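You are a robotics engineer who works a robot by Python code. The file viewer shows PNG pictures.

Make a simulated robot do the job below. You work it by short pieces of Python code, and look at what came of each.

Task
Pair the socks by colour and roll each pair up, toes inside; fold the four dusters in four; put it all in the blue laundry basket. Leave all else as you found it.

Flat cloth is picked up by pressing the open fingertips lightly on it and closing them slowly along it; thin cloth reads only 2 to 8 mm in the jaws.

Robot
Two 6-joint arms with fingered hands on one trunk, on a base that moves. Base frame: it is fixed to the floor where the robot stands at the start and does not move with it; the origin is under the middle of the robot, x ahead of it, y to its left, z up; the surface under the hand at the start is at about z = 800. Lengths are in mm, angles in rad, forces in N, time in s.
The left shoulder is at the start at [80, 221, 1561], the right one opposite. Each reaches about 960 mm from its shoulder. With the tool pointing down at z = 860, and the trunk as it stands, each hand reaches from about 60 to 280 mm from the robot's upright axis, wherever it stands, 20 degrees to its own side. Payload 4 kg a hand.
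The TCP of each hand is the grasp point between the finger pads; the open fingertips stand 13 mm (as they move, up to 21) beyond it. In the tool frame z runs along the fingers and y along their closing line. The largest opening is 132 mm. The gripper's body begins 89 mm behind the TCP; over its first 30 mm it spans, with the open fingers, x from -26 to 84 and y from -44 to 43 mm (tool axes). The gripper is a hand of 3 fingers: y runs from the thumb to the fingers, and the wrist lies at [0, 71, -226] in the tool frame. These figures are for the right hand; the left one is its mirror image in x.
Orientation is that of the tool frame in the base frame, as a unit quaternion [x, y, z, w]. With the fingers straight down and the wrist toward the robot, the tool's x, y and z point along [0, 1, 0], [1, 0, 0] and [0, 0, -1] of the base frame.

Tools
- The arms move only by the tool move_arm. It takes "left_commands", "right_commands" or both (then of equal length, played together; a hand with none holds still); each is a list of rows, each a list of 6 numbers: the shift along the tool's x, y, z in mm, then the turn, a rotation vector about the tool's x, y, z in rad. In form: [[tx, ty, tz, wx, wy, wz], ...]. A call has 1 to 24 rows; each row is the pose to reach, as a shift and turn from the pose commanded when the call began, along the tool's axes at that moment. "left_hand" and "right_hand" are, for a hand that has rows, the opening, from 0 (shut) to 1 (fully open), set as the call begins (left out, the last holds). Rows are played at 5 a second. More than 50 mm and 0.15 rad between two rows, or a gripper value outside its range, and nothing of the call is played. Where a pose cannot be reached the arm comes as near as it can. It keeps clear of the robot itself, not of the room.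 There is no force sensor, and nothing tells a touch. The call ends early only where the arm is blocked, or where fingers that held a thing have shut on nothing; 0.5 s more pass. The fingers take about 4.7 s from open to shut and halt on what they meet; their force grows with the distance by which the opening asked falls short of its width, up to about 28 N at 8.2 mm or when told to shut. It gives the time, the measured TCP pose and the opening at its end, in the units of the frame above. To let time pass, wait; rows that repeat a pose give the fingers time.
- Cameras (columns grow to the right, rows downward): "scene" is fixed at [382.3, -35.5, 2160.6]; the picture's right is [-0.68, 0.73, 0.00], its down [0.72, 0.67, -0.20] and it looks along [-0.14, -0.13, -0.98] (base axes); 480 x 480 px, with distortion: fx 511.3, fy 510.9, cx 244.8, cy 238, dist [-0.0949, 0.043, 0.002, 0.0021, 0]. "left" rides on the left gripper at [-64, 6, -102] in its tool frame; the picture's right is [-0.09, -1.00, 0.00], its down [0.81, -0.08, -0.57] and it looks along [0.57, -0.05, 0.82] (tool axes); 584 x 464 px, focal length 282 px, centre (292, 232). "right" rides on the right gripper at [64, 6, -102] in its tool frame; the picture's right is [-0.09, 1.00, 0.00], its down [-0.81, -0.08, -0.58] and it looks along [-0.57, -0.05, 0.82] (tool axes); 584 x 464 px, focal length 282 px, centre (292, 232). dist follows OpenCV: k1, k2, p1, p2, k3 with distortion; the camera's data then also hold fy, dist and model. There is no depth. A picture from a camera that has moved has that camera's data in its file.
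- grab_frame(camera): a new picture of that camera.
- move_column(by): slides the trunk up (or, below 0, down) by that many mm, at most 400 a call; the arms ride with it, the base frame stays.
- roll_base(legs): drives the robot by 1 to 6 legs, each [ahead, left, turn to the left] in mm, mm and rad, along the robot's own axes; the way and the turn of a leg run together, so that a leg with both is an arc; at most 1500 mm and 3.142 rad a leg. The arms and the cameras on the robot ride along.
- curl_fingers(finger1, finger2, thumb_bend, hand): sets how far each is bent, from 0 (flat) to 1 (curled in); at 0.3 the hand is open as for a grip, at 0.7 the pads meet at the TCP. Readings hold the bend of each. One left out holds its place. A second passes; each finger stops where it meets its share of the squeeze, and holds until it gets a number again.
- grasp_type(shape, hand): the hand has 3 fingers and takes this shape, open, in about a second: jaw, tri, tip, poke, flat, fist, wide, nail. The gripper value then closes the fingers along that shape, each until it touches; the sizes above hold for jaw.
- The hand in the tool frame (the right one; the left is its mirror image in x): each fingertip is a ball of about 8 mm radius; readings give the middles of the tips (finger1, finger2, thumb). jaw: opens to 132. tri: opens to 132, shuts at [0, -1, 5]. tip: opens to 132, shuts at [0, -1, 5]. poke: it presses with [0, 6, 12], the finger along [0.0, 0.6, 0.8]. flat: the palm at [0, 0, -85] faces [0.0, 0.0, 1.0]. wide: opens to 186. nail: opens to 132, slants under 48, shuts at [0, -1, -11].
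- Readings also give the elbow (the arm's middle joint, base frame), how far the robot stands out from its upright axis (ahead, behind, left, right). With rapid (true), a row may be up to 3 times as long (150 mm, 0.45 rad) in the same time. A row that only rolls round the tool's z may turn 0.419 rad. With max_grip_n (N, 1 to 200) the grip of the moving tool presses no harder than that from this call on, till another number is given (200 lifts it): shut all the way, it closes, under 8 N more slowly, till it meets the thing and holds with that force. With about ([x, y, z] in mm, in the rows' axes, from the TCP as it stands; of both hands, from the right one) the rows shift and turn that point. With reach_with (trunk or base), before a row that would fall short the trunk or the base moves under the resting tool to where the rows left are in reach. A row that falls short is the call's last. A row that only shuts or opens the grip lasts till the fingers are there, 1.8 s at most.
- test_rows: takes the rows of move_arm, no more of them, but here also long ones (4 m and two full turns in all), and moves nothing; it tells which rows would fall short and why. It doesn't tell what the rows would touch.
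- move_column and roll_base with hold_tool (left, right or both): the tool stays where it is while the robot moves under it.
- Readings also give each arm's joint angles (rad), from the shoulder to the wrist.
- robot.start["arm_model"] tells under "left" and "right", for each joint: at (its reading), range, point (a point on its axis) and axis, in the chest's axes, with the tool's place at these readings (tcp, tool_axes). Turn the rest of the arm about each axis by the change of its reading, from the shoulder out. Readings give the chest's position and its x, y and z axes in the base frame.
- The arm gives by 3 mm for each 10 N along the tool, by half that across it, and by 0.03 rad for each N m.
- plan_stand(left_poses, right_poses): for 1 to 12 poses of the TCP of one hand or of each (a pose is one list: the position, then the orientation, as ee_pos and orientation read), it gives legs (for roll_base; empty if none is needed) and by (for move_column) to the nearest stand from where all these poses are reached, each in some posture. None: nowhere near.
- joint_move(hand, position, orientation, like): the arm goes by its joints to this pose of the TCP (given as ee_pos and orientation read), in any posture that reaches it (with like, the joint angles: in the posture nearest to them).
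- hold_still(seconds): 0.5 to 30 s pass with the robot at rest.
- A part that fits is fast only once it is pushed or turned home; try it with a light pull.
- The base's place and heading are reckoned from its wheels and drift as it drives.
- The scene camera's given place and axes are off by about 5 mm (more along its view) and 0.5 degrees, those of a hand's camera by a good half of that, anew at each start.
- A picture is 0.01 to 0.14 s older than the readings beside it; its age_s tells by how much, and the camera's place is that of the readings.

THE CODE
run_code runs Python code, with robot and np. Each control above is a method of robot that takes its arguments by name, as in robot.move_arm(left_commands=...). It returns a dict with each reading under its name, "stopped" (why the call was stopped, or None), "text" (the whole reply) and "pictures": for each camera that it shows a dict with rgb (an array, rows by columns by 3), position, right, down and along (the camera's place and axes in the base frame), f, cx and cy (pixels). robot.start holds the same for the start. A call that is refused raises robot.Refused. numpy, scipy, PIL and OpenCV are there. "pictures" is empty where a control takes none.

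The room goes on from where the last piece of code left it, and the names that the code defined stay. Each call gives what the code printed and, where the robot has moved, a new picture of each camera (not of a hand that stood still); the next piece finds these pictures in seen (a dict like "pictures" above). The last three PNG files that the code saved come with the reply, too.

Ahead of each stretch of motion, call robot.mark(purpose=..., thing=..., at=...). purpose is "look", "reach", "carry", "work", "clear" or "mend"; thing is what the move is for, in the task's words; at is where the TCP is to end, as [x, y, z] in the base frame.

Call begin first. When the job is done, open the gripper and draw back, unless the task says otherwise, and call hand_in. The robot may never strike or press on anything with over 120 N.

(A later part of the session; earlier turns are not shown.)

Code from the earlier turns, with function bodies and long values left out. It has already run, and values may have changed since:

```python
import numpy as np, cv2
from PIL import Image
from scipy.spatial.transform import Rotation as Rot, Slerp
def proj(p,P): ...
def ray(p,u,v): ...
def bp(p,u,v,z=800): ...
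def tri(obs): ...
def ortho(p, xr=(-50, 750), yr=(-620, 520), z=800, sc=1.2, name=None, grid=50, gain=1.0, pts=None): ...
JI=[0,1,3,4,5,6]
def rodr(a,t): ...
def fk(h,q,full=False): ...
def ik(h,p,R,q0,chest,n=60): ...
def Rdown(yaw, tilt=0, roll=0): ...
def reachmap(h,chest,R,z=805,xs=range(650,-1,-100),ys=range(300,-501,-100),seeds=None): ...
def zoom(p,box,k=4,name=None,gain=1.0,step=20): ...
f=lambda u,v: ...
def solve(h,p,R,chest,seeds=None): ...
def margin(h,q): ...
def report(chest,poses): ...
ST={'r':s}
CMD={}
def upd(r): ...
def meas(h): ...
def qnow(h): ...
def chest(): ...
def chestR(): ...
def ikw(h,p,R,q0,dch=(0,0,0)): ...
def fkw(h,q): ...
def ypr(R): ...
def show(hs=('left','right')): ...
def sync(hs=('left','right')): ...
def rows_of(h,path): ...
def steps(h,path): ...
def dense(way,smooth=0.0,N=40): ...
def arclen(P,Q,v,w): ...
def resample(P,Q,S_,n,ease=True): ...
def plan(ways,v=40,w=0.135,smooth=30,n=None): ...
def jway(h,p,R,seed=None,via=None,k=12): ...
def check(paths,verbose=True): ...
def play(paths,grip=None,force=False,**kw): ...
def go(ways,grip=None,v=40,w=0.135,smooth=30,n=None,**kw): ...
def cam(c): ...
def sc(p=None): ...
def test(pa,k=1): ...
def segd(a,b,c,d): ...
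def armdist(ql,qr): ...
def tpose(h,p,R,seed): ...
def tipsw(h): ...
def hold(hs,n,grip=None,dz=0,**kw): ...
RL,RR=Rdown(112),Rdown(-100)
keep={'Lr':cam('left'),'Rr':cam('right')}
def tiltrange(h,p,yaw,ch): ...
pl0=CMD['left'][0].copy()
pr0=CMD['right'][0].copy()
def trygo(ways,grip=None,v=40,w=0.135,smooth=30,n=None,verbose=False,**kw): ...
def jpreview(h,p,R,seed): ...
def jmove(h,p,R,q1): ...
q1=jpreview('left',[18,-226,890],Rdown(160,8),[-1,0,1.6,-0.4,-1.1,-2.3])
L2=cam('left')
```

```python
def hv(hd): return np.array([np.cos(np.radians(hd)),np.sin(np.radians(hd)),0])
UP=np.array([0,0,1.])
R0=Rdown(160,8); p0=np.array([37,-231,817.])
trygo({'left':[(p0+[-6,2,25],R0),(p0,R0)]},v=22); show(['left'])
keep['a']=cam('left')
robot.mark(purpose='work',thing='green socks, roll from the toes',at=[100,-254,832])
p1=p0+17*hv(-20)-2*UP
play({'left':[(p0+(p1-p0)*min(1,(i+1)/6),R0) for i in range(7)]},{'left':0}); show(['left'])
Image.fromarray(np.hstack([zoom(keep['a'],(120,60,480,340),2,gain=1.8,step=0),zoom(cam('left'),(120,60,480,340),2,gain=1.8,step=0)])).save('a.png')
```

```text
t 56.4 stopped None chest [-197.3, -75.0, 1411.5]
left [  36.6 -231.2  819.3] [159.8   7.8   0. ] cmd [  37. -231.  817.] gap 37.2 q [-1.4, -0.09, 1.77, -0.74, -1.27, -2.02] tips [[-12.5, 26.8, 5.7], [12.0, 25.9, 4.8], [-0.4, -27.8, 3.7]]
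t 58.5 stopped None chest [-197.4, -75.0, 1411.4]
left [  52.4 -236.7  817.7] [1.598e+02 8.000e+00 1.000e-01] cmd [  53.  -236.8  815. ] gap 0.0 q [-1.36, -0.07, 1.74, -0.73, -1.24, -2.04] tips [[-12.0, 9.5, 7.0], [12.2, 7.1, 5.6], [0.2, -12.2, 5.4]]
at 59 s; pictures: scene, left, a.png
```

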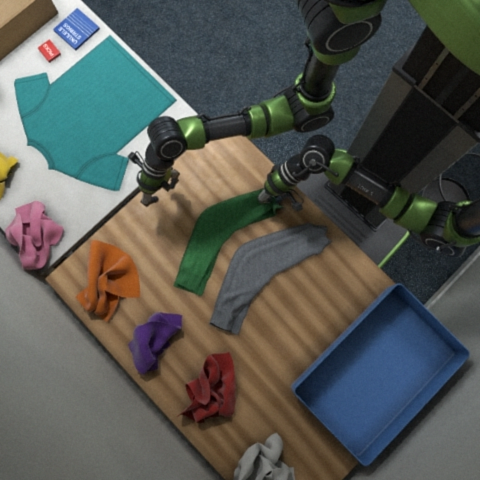

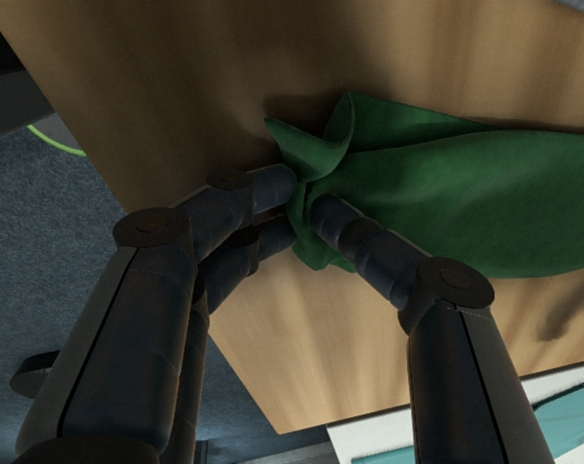

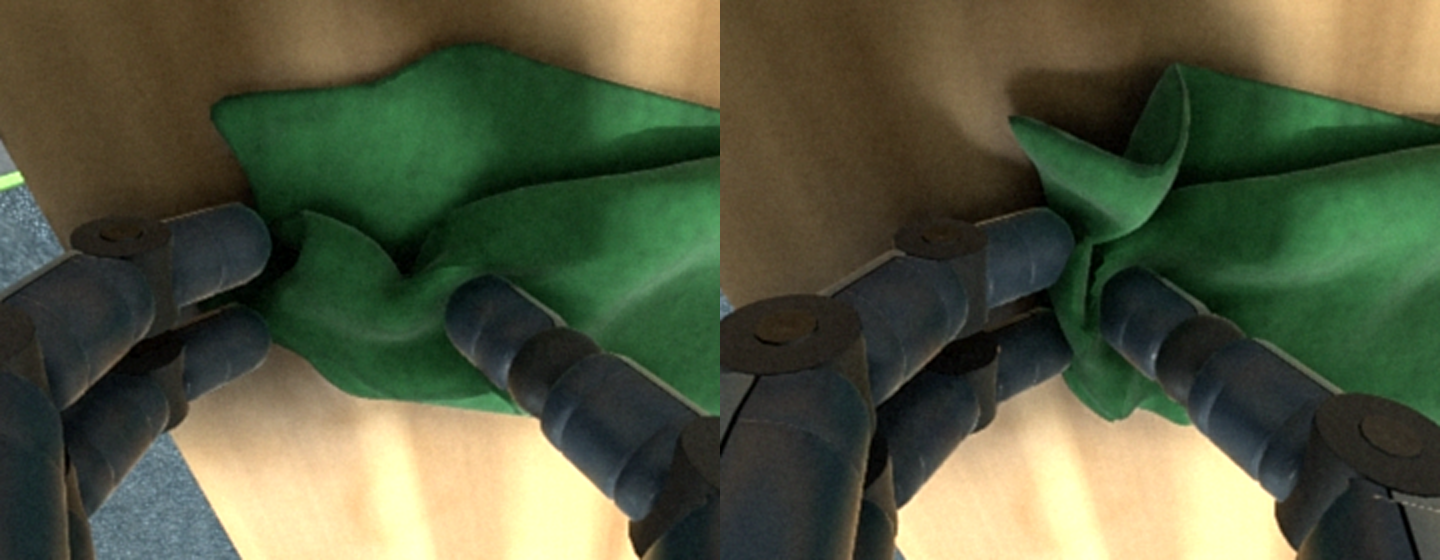

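```python
p1=CMD['left'][0].copy();H=hv(-22)
trygo({'left':[(p1+6*H+18*UP,Rdown(159,0)),(p1+25*H+30*UP,Rdown(158,-18)),(p1+48*H+24*UP,Rdown(158,-34)),(p1+58*H+12*UP,Rdown(158,-42))]},v=14,w=0.11,smooth=14,verbose=True); show(['left'])
def lz(name='a.png',gain=1.8):
    a=zoom(cam('left'),(110,30,490,340),2,gain=gain,step=0); b=cam('right'); 
    b=zoom(b,(200,200,580,400),2,gain=1.4,step=0); b=np.vstack([b,np.zeros((a.shape[0]-b.shape[0],b.shape[1],3),np.uint8)])
    Image.fromarray(np.hstack([a,b])).save(name)
lz()
```

```text
left n 9 err 0.0@7 margin 0.42 dq 0.18 step 12 0.109 zmin 823 wrist xmax 198 ymax -207 zmin 1042 qend [-0.94, 0.48, 1.05, 0.02, -1.55, -2.58]
t 61.6 stopped None chest [-196.1, -75.9, 1411.4]
left [ 106.4 -258.1  827.5] [157.8 -42.    0.2] cmd [ 106.8 -258.5  827. ] gap 0.8 q [-0.95, 0.46, 1.08, 0.02, -1.57, -2.58] tips [[-11.6, 8.5, 6.1], [11.7, 5.0, 4.9], [0.6, -7.9, 1.3]]
at 62 s; pictures: scene, left, a.png
```

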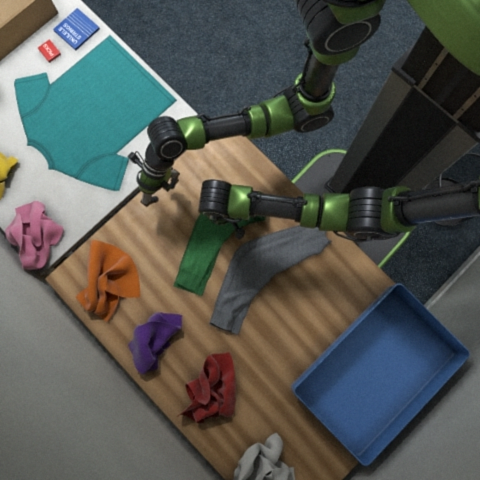

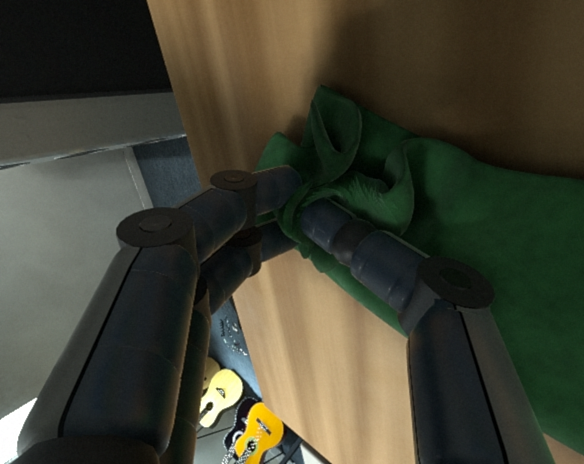

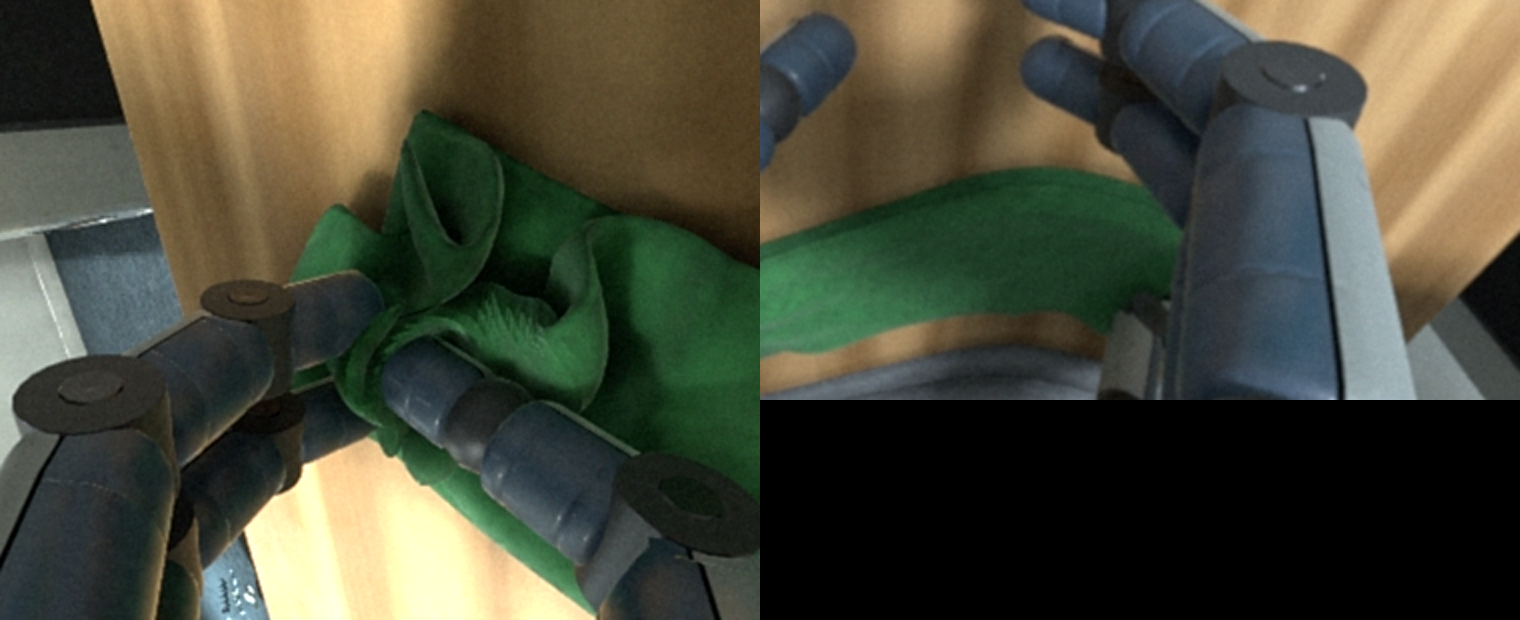

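```python
p2=CMD['left'][0].copy();R2_=CMD['left'][1]
pa={'left':[(p2+2*H+3*UP,R2_),(p2+5*H+7*UP,R2_),(p2+10*H+11*UP,R2_)]}
sv=CMD['left']; CMD['left']=pa['left'][-1]
pb=plan({'left':[(p2+24*H+28*UP,Rdown(158,-36)),(p2+10*H+48*UP,Rdown(158,-10)),(p2-15*H+48*UP,Rdown(158,10))]},v=20,w=0.14,smooth=20); CMD['left']=sv
pa['left']+=pb['left']; check(pa); play(pa,{'left':0.42}); show(['left'])
def lv(name='a.png',gain=1.7,c=None,h='left',z=812):
    p=cam(h); c=meas(h)[0] if c is None else c
    a=zoom(p,(110,30,490,340),2,gain=gain,step=0)
    x0,y0=int(c[0]/10)*10,int(c[1]/10)*10
    b=ortho(p,xr=(x0-100,x0+106),yr=(y0-110,y0+110),z=z,sc=3,grid=20,gain=gain,pts=tipsw(h))
    n=min(a.shape[0],b.shape[0]); Image.fromarray(np.hstack([a[:n],b[:n]])).save(name); return p
keep['c1']=lv()
```

```text
left n 11 err 0.1@0 margin 0.42 dq 0.16 step 12 0.134 zmin 830 wrist xmax 207 ymax -212 zmin 1045 qend [-1.27, -0.01, 1.83, -0.67, -1.26, -2.23]
t 68.4 stopped None chest [-196.6, -75.5, 1411.4]
left [  92.9 -252.4  875.9] [1.582e+02 9.900e+00 1.000e-01] cmd [  92.8 -252.9  875. ] gap 56.0 q [-1.27, -0.01, 1.84, -0.67, -1.26, -2.23] tips [[-12.1, 35.9, 4.9], [11.4, 35.9, 5.4], [-0.4, -37.2, 3.6]]
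at 68 s; pictures: scene, left, a.png
```

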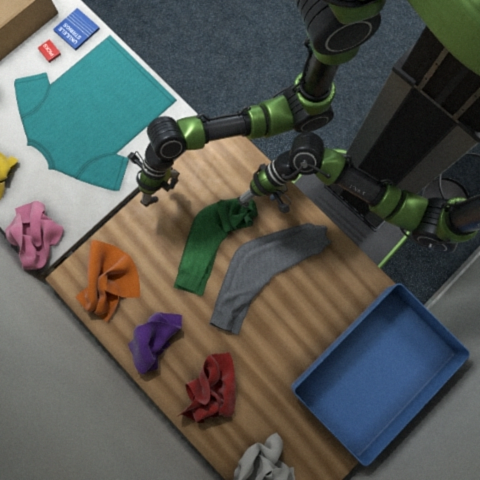

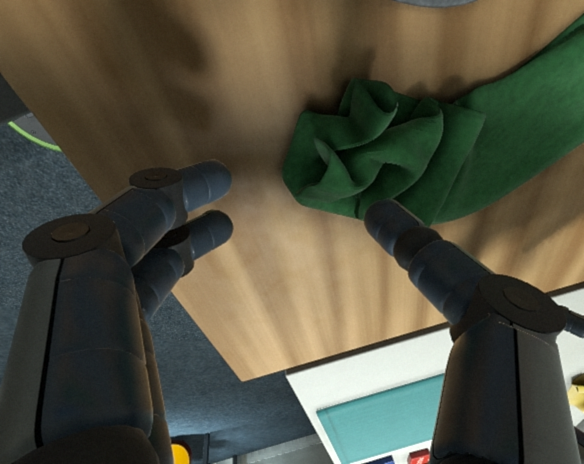

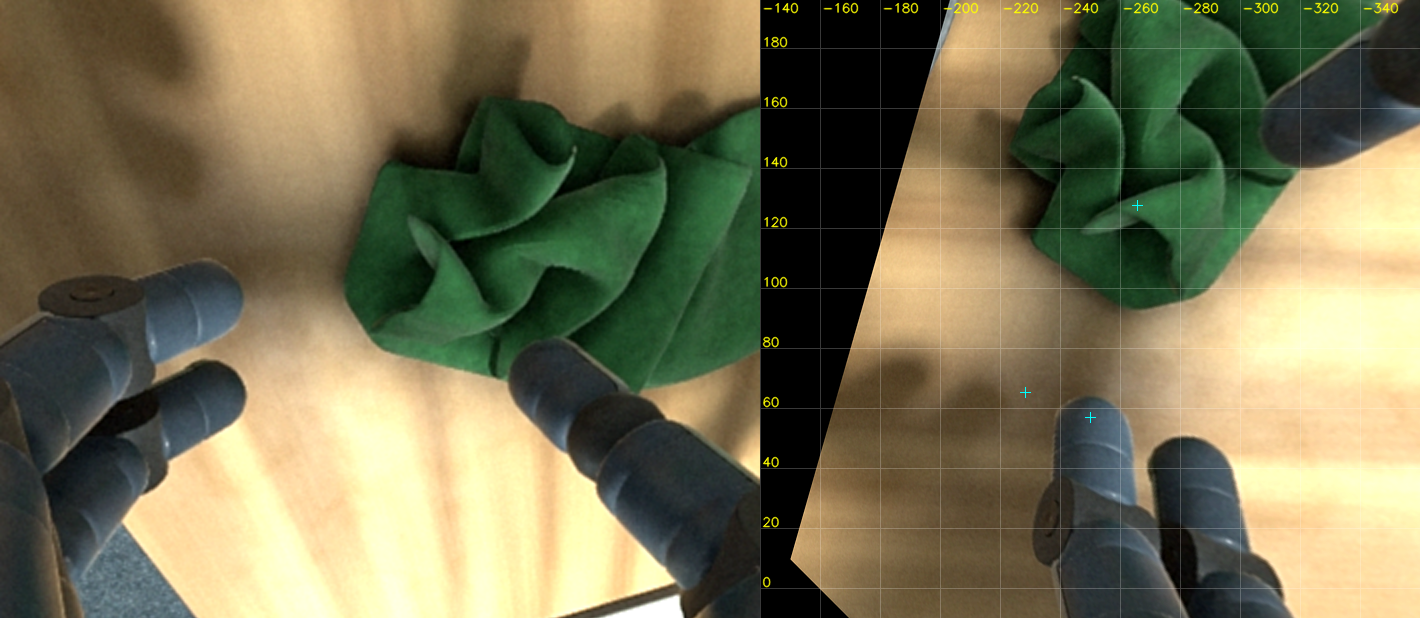

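```python
robot.mark(purpose='mend',thing='green socks, toes',at=[45,-235,835])
R0=Rdown(160,0);p0=np.array([143,-257,827.])
trygo({'left':[(p0+[-8,2,35],R0),(p0,R0)]},grip={'left':0.36},v=22); show(['left'])
hold(['left'],7,{'left':0}); show(['left'])
trygo({'left':[(p0+[-8,2,25],R0),(p0+[-50,14,42],Rdown(160,10))]},v=20); show(['left'])
keep['c2']=lv()
```

```text
t 69.9 stopped None chest [-196.5, -75.6, 1411.4]
left [ 142.9 -256.9  828. ] [160.   -0.2   0. ] cmd [ 143. -257.  827.] gap 47.2 q [-1.09, 0.12, 1.6, -0.48, -1.21, -2.34] tips [[-12.0, 31.3, 4.8], [11.9, 32.1, 4.8], [0.6, -32.5, 3.8]]
t 73.9 stopped None chest [-196.5, -75.6, 1411.4]
left [ 142.9 -256.9  827.7] [160.   -0.2   0. ] cmd [ 143. -257.  827.] gap 0.0 q [-1.09, 0.12, 1.6, -0.48, -1.21, -2.34] tips [[-11.7, 2.4, 3.8], [11.5, 7.9, 5.5], [0.5, -5.8, 3.7]]
t 75.7 stopped None chest [-196.7, -75.4, 1411.4]
left [  93.  -242.9  869.5] [ 1.599e+02  9.900e+00 -1.000e-01] cmd [  93. -243.  869.] gap 0.0 q [-1.27, -0.03, 1.84, -0.7, -1.27, -2.2] tips [[-11.7, 2.4, 3.8], [11.5, 7.9, 5.5], [0.5, -5.8, 3.7]]
at 76 s; pictures: scene, left, a.png
```

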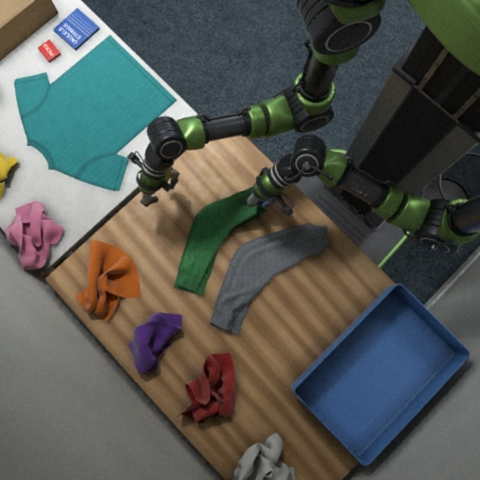

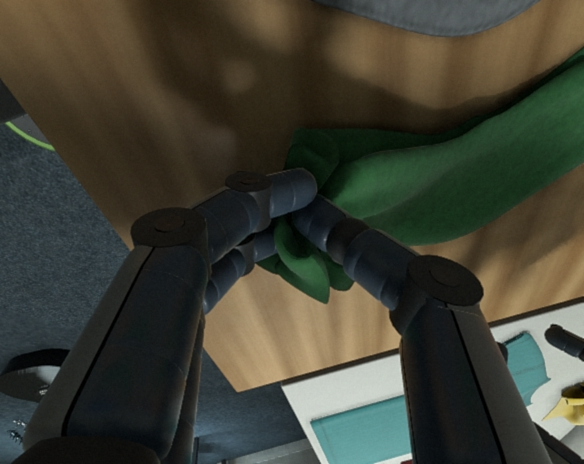

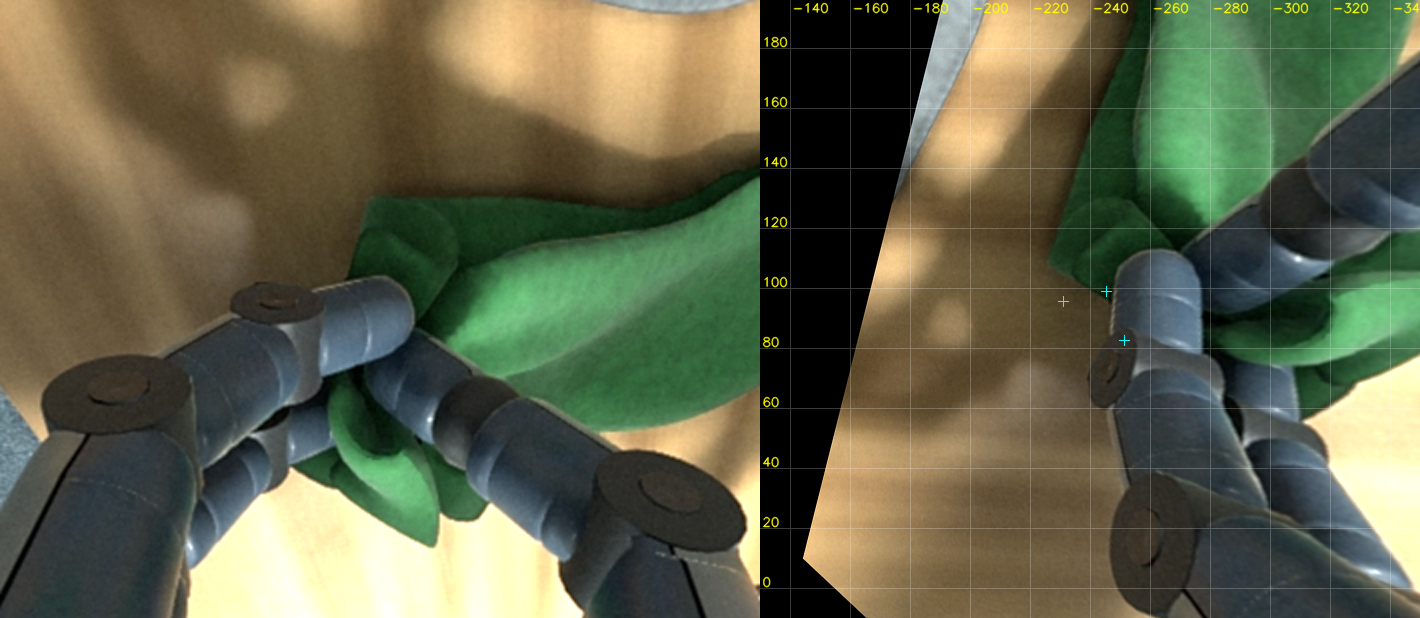

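```python
a=zoom(sc(),(190,165,300,260),7,gain=1.7)
b=zoom(cam('left'),(240,100,440,320),3,gain=2.2)
c=zoom(cam('right'),(300,260,500,400),3,gain=2.0)
n=660
pad=lambda im:np.vstack([im[:n],np.zeros((max(0,n-im.shape[0]),im.shape[1],3),np.uint8)])
Image.fromarray(np.hstack([pad(a),pad(b)])).save('a.png'); show()
```

```text
t 75.7 stopped None chest [-196.7, -75.4, 1411.4]
left [  93.  -242.9  869.5] [ 1.599e+02  9.900e+00 -1.000e-01] cmd [  93. -243.  869.] gap 0.0 q [-1.27, -0.03, 1.84, -0.7, -1.27, -2.2] tips [[-11.7, 2.4, 3.8], [11.5, 7.9, 5.5], [0.5, -5.8, 3.7]]
right [ 250.7 -454.5  864.6] [-174.9    0.    -0.2] cmd [ 250. -455.  865.] gap 37.0 q [0.5, -0.1, 1.94, 0.39, -1.26, 2.54] tips [[12.0, 26.0, 5.1], [-11.8, 26.4, 5.4], [0.0, -28.7, 4.1]]
at 76 s; pictures: a.png
```

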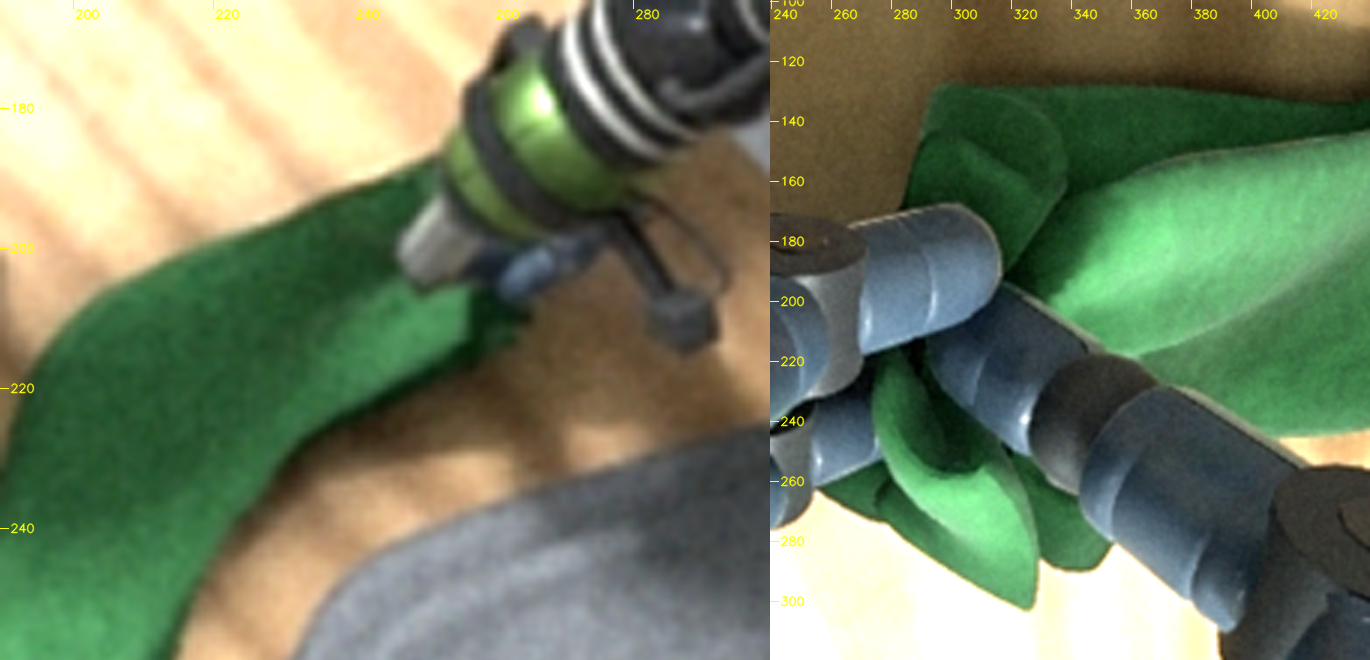

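```python
R0=Rdown(160,0)
trygo({'left':[([108,-250,850],R0),([110,-252,823],R0),([80,-243,820.5],R0),([42,-232,818],R0)]},v=14,smooth=10); show(['left'])
keep['a']=cam('left')
p2=CMD['left'][0].copy()
play({'left':[(p2+UP*z,R0) for z in (0,0,1,2,6,20,38,50)]},{'left':0.3}); show(['left'])
keep['c2']=lv()
```

```text
t 78.2 stopped None chest [-196.9, -75.3, 1411.4]
left [  42.7 -232.6  820.9] [1.599e+02 1.000e-01 1.000e-01] cmd [  42. -232.  818.] gap 0.0 q [-1.31, -0.04, 1.76, -0.58, -1.31, -2.14] tips [[-11.7, 2.4, 3.8], [11.5, 7.9, 5.5], [0.0, -5.6, 2.9]]
t 81.0 stopped None chest [-196.8, -75.5, 1411.4]
left [  41.9 -232.1  868.4] [ 1.599e+02 -1.000e-01  1.000e-01] cmd [  42. -232.  868.] gap 40.5 q [-1.31, -0.03, 1.88, -0.56, -1.43, -2.22] tips [[-11.7, 27.5, 4.7], [10.9, 27.5, 5.3], [0.5, -29.1, 3.9]]
at 81 s; pictures: scene, left, a.png
```

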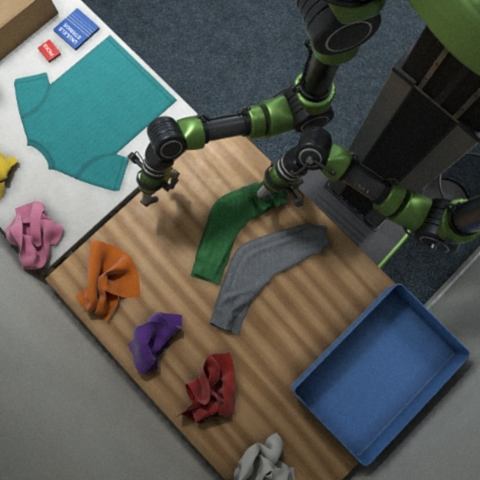

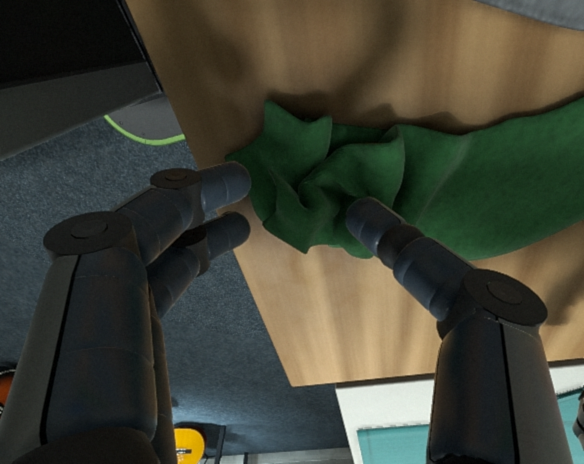

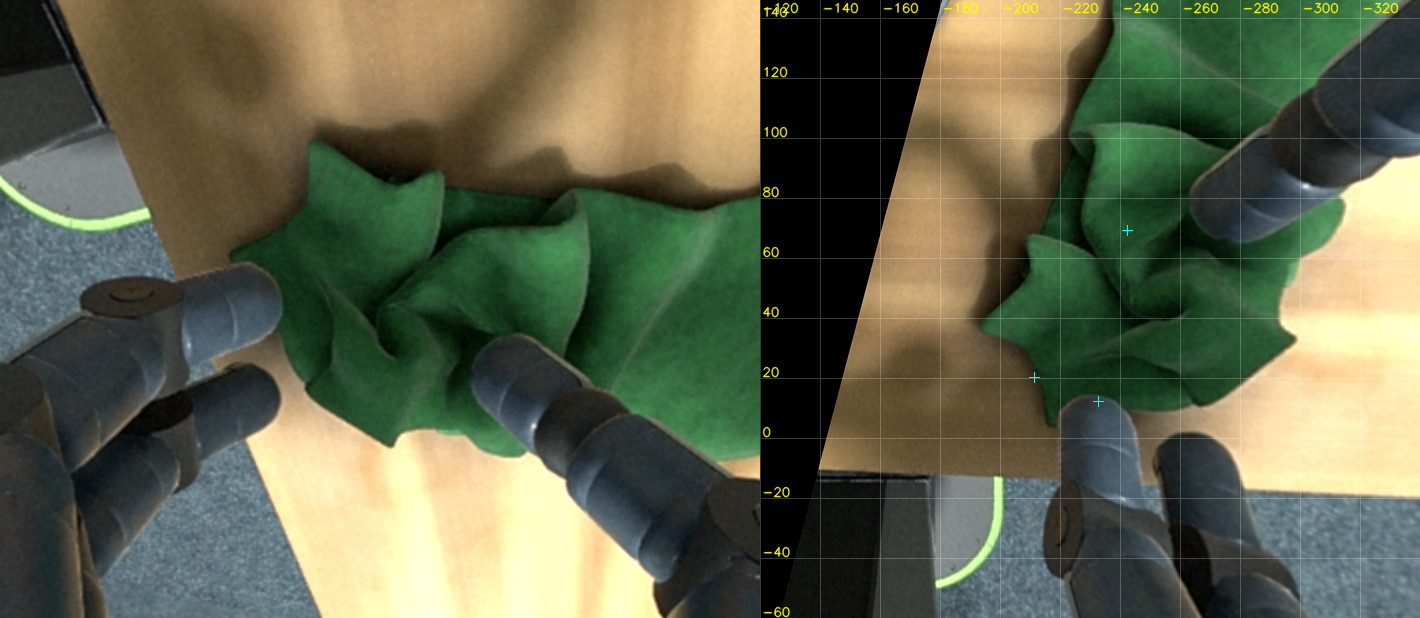

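```python
R0=Rdown(165,12);p0=np.array([22,-234,816.]);H=hv(-15)
trygo({'left':[(p0+[-4,1,22],R0),(p0,R0)]},grip={'left':0.21},v=16); show(['left'])
keep['a']=cam('left')
p1=p0+11*H-2*UP
play({'left':[(p0+(p1-p0)*min(1,(i+1)/4),R0) for i in range(6)]},{'left':0}); show(['left'])
keep['b']=cam('left')
trygo({'left':[(p1+UP*30,Rdown(165,16)),(p1+UP*105+15*H,Rdown(165,25))]},v=22); show(['left'])
Image.fromarray(np.hstack([zoom(k,(160,60,460,340),2,gain=1.8,step=0) for k in (keep['a'],keep['b'],cam('left'))])).save('a.png')
```

```text
t 82.5 stopped None chest [-197.3, -75.0, 1411.5]
left [  21.6 -233.7  818.4] [1.652e+02 1.180e+01 1.000e-01] cmd [  22. -234.  816.] gap 27.5 q [-1.49, -0.08, 1.74, -0.86, -1.36, -1.85] tips [[-11.6, 20.6, 4.9], [12.2, 21.2, 4.9], [0.7, -22.3, 4.1]]
t 84.5 stopped None chest [-197.4, -75.0, 1411.4]
left [  31.9 -236.7  816.8] [165.2  12.    0.2] cmd [  32.6 -236.8  814. ] gap 0.0 q [-1.46, -0.07, 1.72, -0.86, -1.33, -1.86] tips [[-11.8, 5.0, 6.1], [11.9, 6.3, 6.0], [0.3, -10.9, 3.9]]
t 86.3 stopped None chest [-197.0, -75.3, 1411.4]
left [  47.3 -239.8  919.5] [164.9  25.   -0.2] cmd [  47.1 -240.7  919. ] gap 0.0 q [-1.54, -0.09, 1.94, -1.07, -1.44, -1.96] tips [[-11.8, 5.0, 6.1], [12.1, 4.8, 5.3], [0.3, -10.9, 3.9]]
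at 86 s; pictures: scene, left, a.png
```

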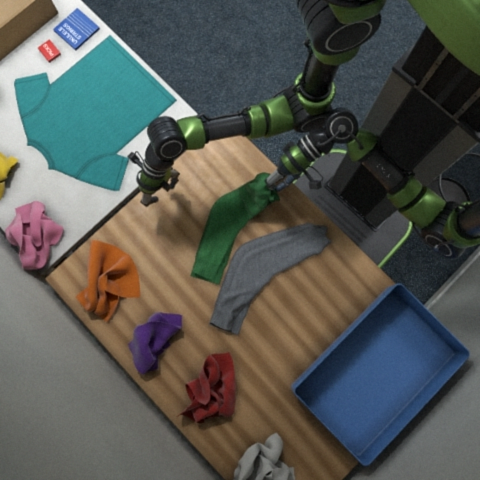

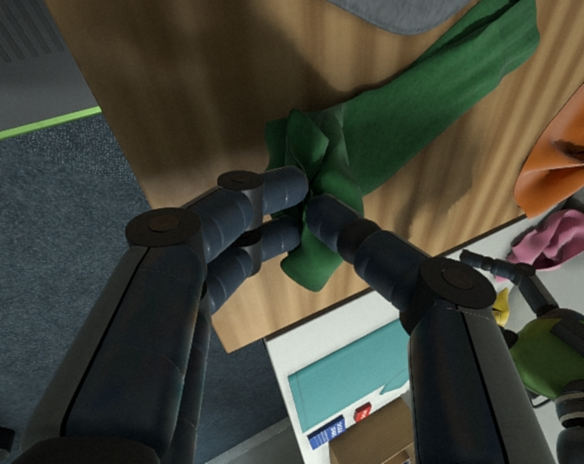

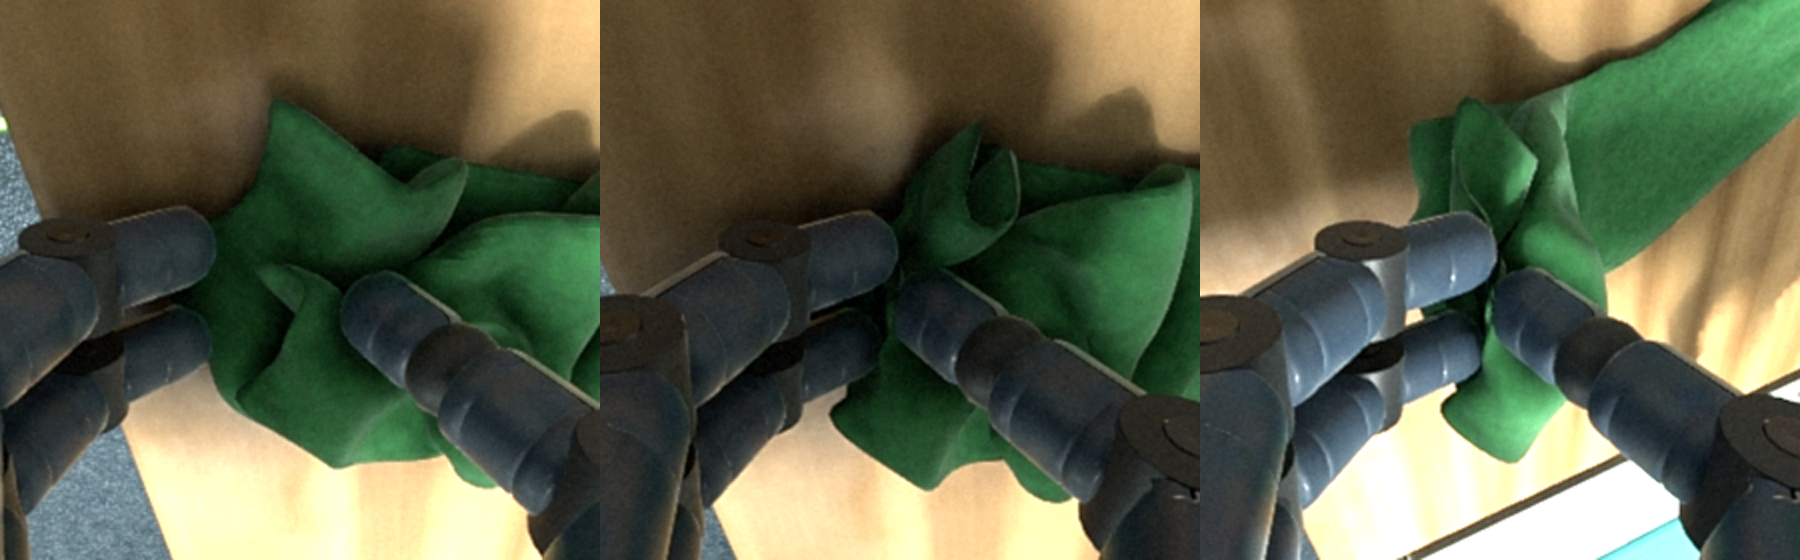

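```python
robot.mark(purpose='work',thing='green socks, roll from the toes',at=[35,-238,832])
ok=trygo({'left':[([15,-233,875],Rdown(165,15)),([-12,-226,842],Rdown(165,8)),([-14,-226,836],Rdown(165,0))]},v=20,smooth=10); show(['left'])
keep['a']=cam('left')
if ok:
    trygo({'left':[([0,-230,842],Rdown(165,-20)),([20,-235,840],Rdown(165,-40)),([34,-239,834],Rdown(165,-52))]},v=14,w=0.13,smooth=10); show(['left'])
Image.fromarray(np.hstack([zoom(k,(160,60,460,340),2,gain=1.8,step=0) for k in (keep['a'],cam('left'))])).save('a.png')
```

```text
NOT PLAYED: ['left hand would fall short: row 3, 4, 5, 6 (row 3: the arm would meet the other arm; short by 7.0 mm and 0.017 rad; another posture of the arm reaches the last pose; with reach_with the robot looks for a place from which the rows are in reach)']
t 86.3 stopped None chest [-197.0, -75.3, 1411.4]
left [  47.3 -239.8  919.5] [164.9  25.   -0.2] cmd [  47.1 -240.7  919. ] gap 0.0 q [-1.54, -0.09, 1.94, -1.07, -1.44, -1.96] tips [[-11.8, 5.0, 6.1], [12.1, 4.8, 5.3], [0.3, -10.9, 3.9]]
at 86 s; pictures: scene, a.png
```

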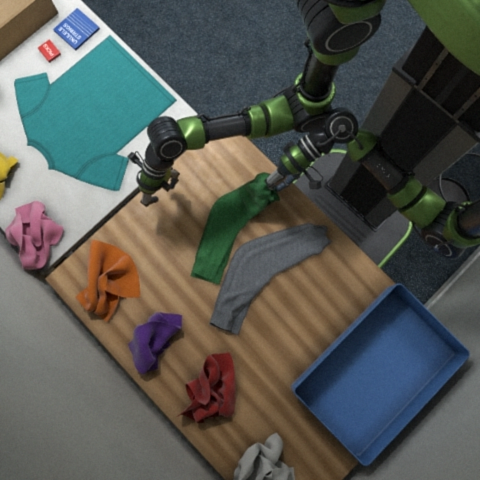

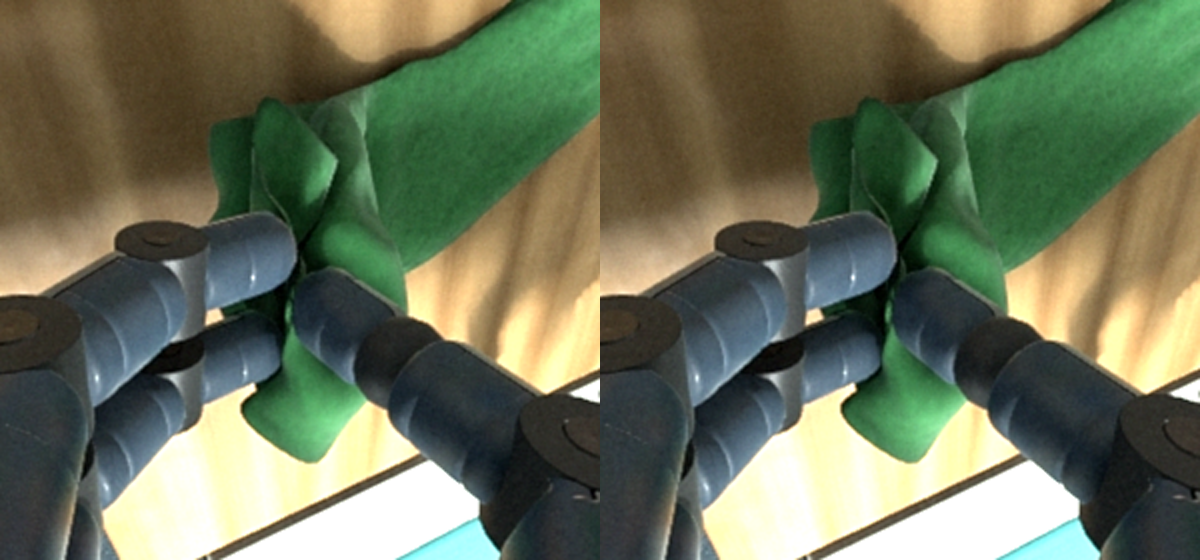

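```python
robot.mark(purpose='clear',thing='green socks',at=[150,-520,865])
ok=trygo({'right':[([150,-520,865],Rdown(-170,-12,-30))]},grip={'right':1.0},verbose=True); print(ST['r']['right_elbow'])
robot.mark(purpose='work',thing='green socks, roll from the toes',at=[35,-238,832])
keep['r0']=cam('right')
ok=trygo({'left':[([15,-233,875],Rdown(165,15)),([-12,-226,842],Rdown(165,8)),([-14,-226,836],Rdown(165,0))]},v=20,smooth=10); show(['left'])
keep['a']=cam('left');keep['r1']=cam('right')
def rzoom(p,c,half=(110,60),k=4,gain=1.7):
    u,v=proj(p,c);u=int(np.clip(u,half[0],584-half[0]));v=int(np.clip(v,half[1],464-half[1]))
    return zoom(p,(u-half[0],v-half[1],u+half[0],v+half[1]),k,gain=gain,step=0)[::-1,::-1]
Image.fromarray(np.hstack([rzoom(keep[k],[80,-245,850]) for k in ('r0','r1')])).save('a.png')
```

```text
right n 6 err 0.0@1 margin 0.18 dq 0.12 step 24 0.111 zmin 865 wrist xmax 175 ymax -482 zmin 1071 qend [0.91, 0.13, 1.62, 0.68, -1.83, 2.45]
[-68.0, -362.0, 1044.0]
t 90.3 stopped None chest [-196.9, -75.9, 1411.4]
left [ -13.8 -225.9  836.5] [165.   -0.2   0. ] cmd [ -14. -226.  836.] gap 0.0 q [-1.47, -0.07, 1.83, -0.65, -1.5, -1.97] tips [[-12.2, 6.6, 5.3], [12.1, 4.8, 5.3], [0.3, -10.9, 3.9]]
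at 90 s; pictures: scene, right, left, a.png
```

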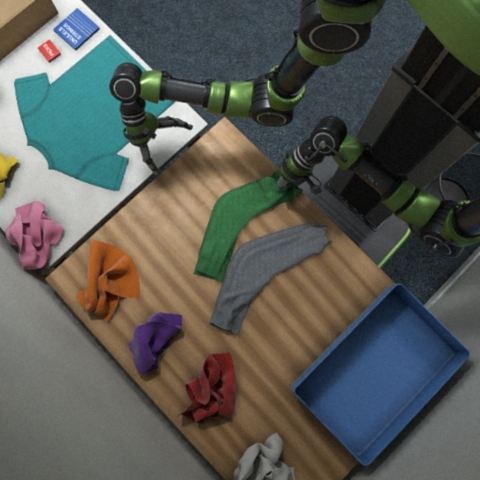

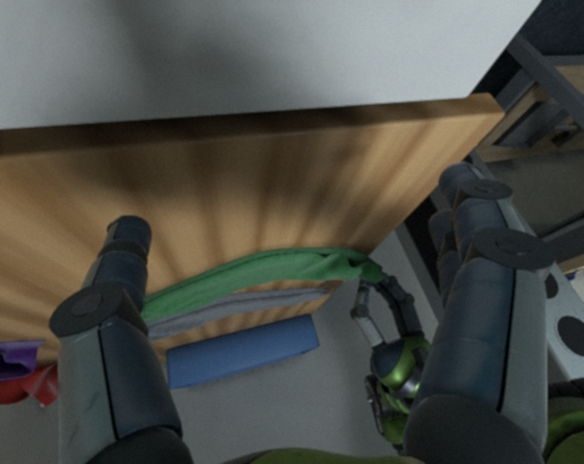

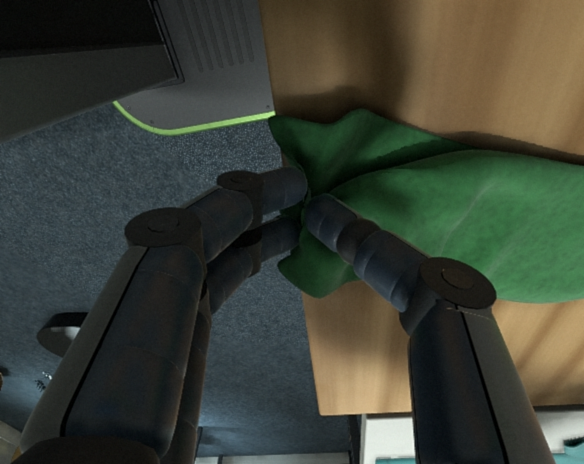

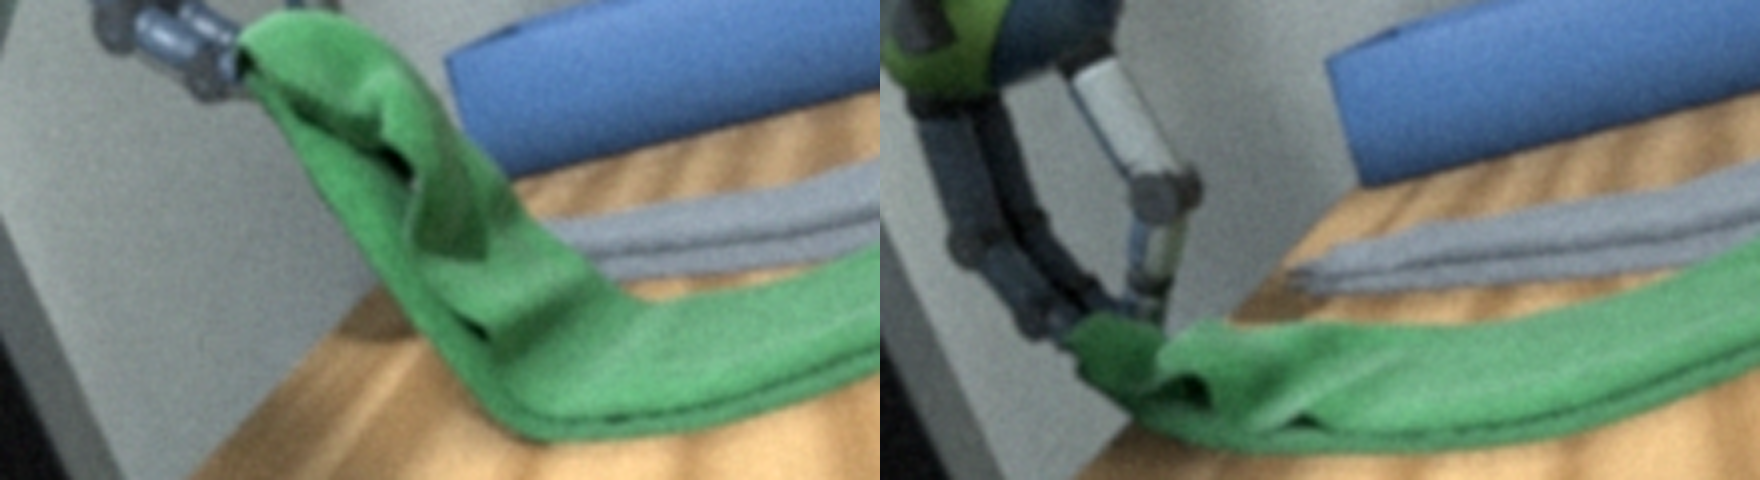

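```python
def side(c=None,half=(80,50),k=4):
    c=meas('left')[0] if c is None else c
    return rzoom(cam('right'),np.array(c)+[10,0,0],half,k)
def top(gain=1.8): return cv2.resize(zoom(cam('left'),(130,70,470,330),2,gain=gain,step=0),(523,400),interpolation=cv2.INTER_AREA)
def strip(ims,name='a.png',cols=3):
    h=max(i.shape[0] for i in ims);w=max(i.shape[1] for i in ims)
    ims=[np.pad(i,((0,h-i.shape[0]),(0,w-i.shape[1]),(0,0))) for i in ims]
    cols=min(cols,len(ims))
    while len(ims)%cols: ims.append(np.zeros_like(ims[0]))
    Image.fromarray(np.vstack([np.hstack(ims[i:i+cols]) for i in range(0,len(ims),cols)])).save(name)
trygo({'left':[([0,-230,846],Rdown(165,-20)),([22,-236,846],Rdown(165,-40)),([42,-241,836],Rdown(165,-54))]},v=14,w=0.13,smooth=10); show(['left'])
strip([side(),top()])
```

```text
t 92.6 stopped None chest [-196.2, -76.5, 1411.4]
left [  42.2 -240.9  836.8] [164.9 -54.1   0. ] cmd [  42. -241.  836.] gap 0.0 q [-0.96, 0.38, 1.16, 0.16, -1.72, -2.43] tips [[-12.2, 6.6, 5.3], [12.1, 4.8, 5.3], [-0.3, -9.2, 3.8]]
at 93 s; pictures: scene, left, a.png
```

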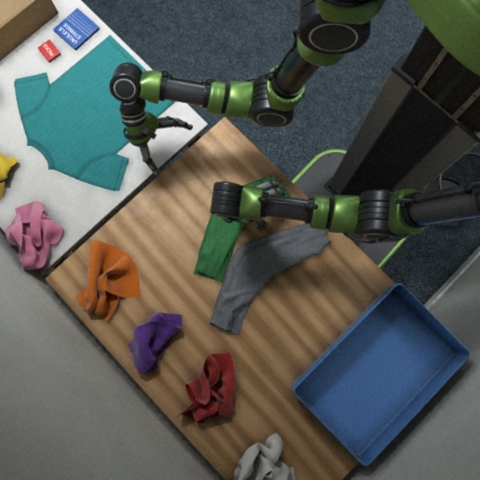

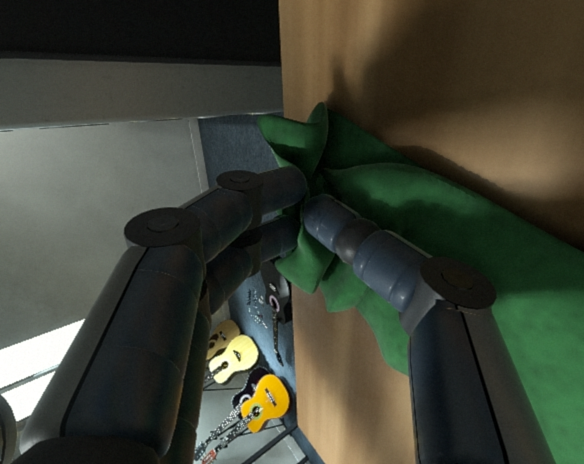

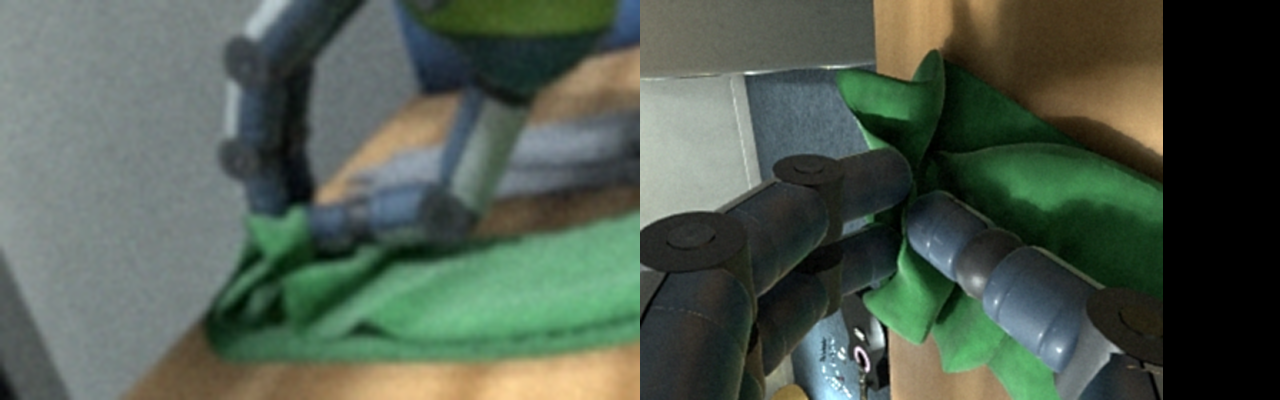

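```python
def seq(h,parts):
    # parts: list of ('rows',[(p,R)...]) or ('way',[(p,R)...],kwargs) -> one list of rows
    sv=CMD[h];out=[]
    for part in parts:
        if part[0]=='rows': r_=[(np.array(p,float),R) for p,R in part[1]]
        else: r_=plan({h:part[1]},**(part[2] if len(part)>2 else {}))[h]
        out+=r_;CMD[h]=r_[-1]
    CMD[h]=sv;return out
def tplay(pa,grip=None,**kw):
    ok=check(pa,False);N=len(next(iter(pa.values())));k=-(-N//24);idx=list(range(N-1,-1,-k))[::-1]
    t=robot.test_rows(**{h+'_commands':rows_of(h,[pa[h][i] for i in idx]) for h in pa})['text']
    if t.startswith('every'): play(pa,grip,force=True,**kw); return ST['r']['stopped'] is None
    print('NOT PLAYED:',[l[:260] for l in t.split('\n') if 'fingertips' not in l]); return False
p2=CMD['left'][0].copy();H=hv(-15)
pa=seq('left',[('rows',[(p2+5*H-1*UP,Rdown(165,-52)),(p2+10*H+1*UP,Rdown(165,-47)),(p2+15*H+1*UP,Rdown(165,-40)),(p2+21*H-1*UP,Rdown(165,-32)),(p2+27*H-2*UP,Rdown(165,-24)),(p2+32*H+3*UP,Rdown(165,-16))]),
 ('way',[(p2+32*H+24*UP,Rdown(165,-4)),(p2+8*H+30*UP,Rdown(165,15))],dict(v=16,w=0.145,smooth=10))])
tplay({'left':pa},{'left':0.14}); show(['left'])
keep['c3']=lv('b.png'); strip([side([50,-240,825])])
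```

```text
t 95.5 stopped None chest [-196.8, -76.1, 1411.4]
left [  49.4 -243.3  867. ] [165.2  15.1   0. ] cmd [  49.7 -243.1  866. ] gap 21.0 q [-1.45, -0.06, 1.83, -0.89, -1.39, -1.96] tips [[-12.1, 18.0, 5.1], [11.3, 17.4, 5.0], [0.0, -19.3, 4.1]]
at 95 s; pictures: scene, left, b.png, a.png
```

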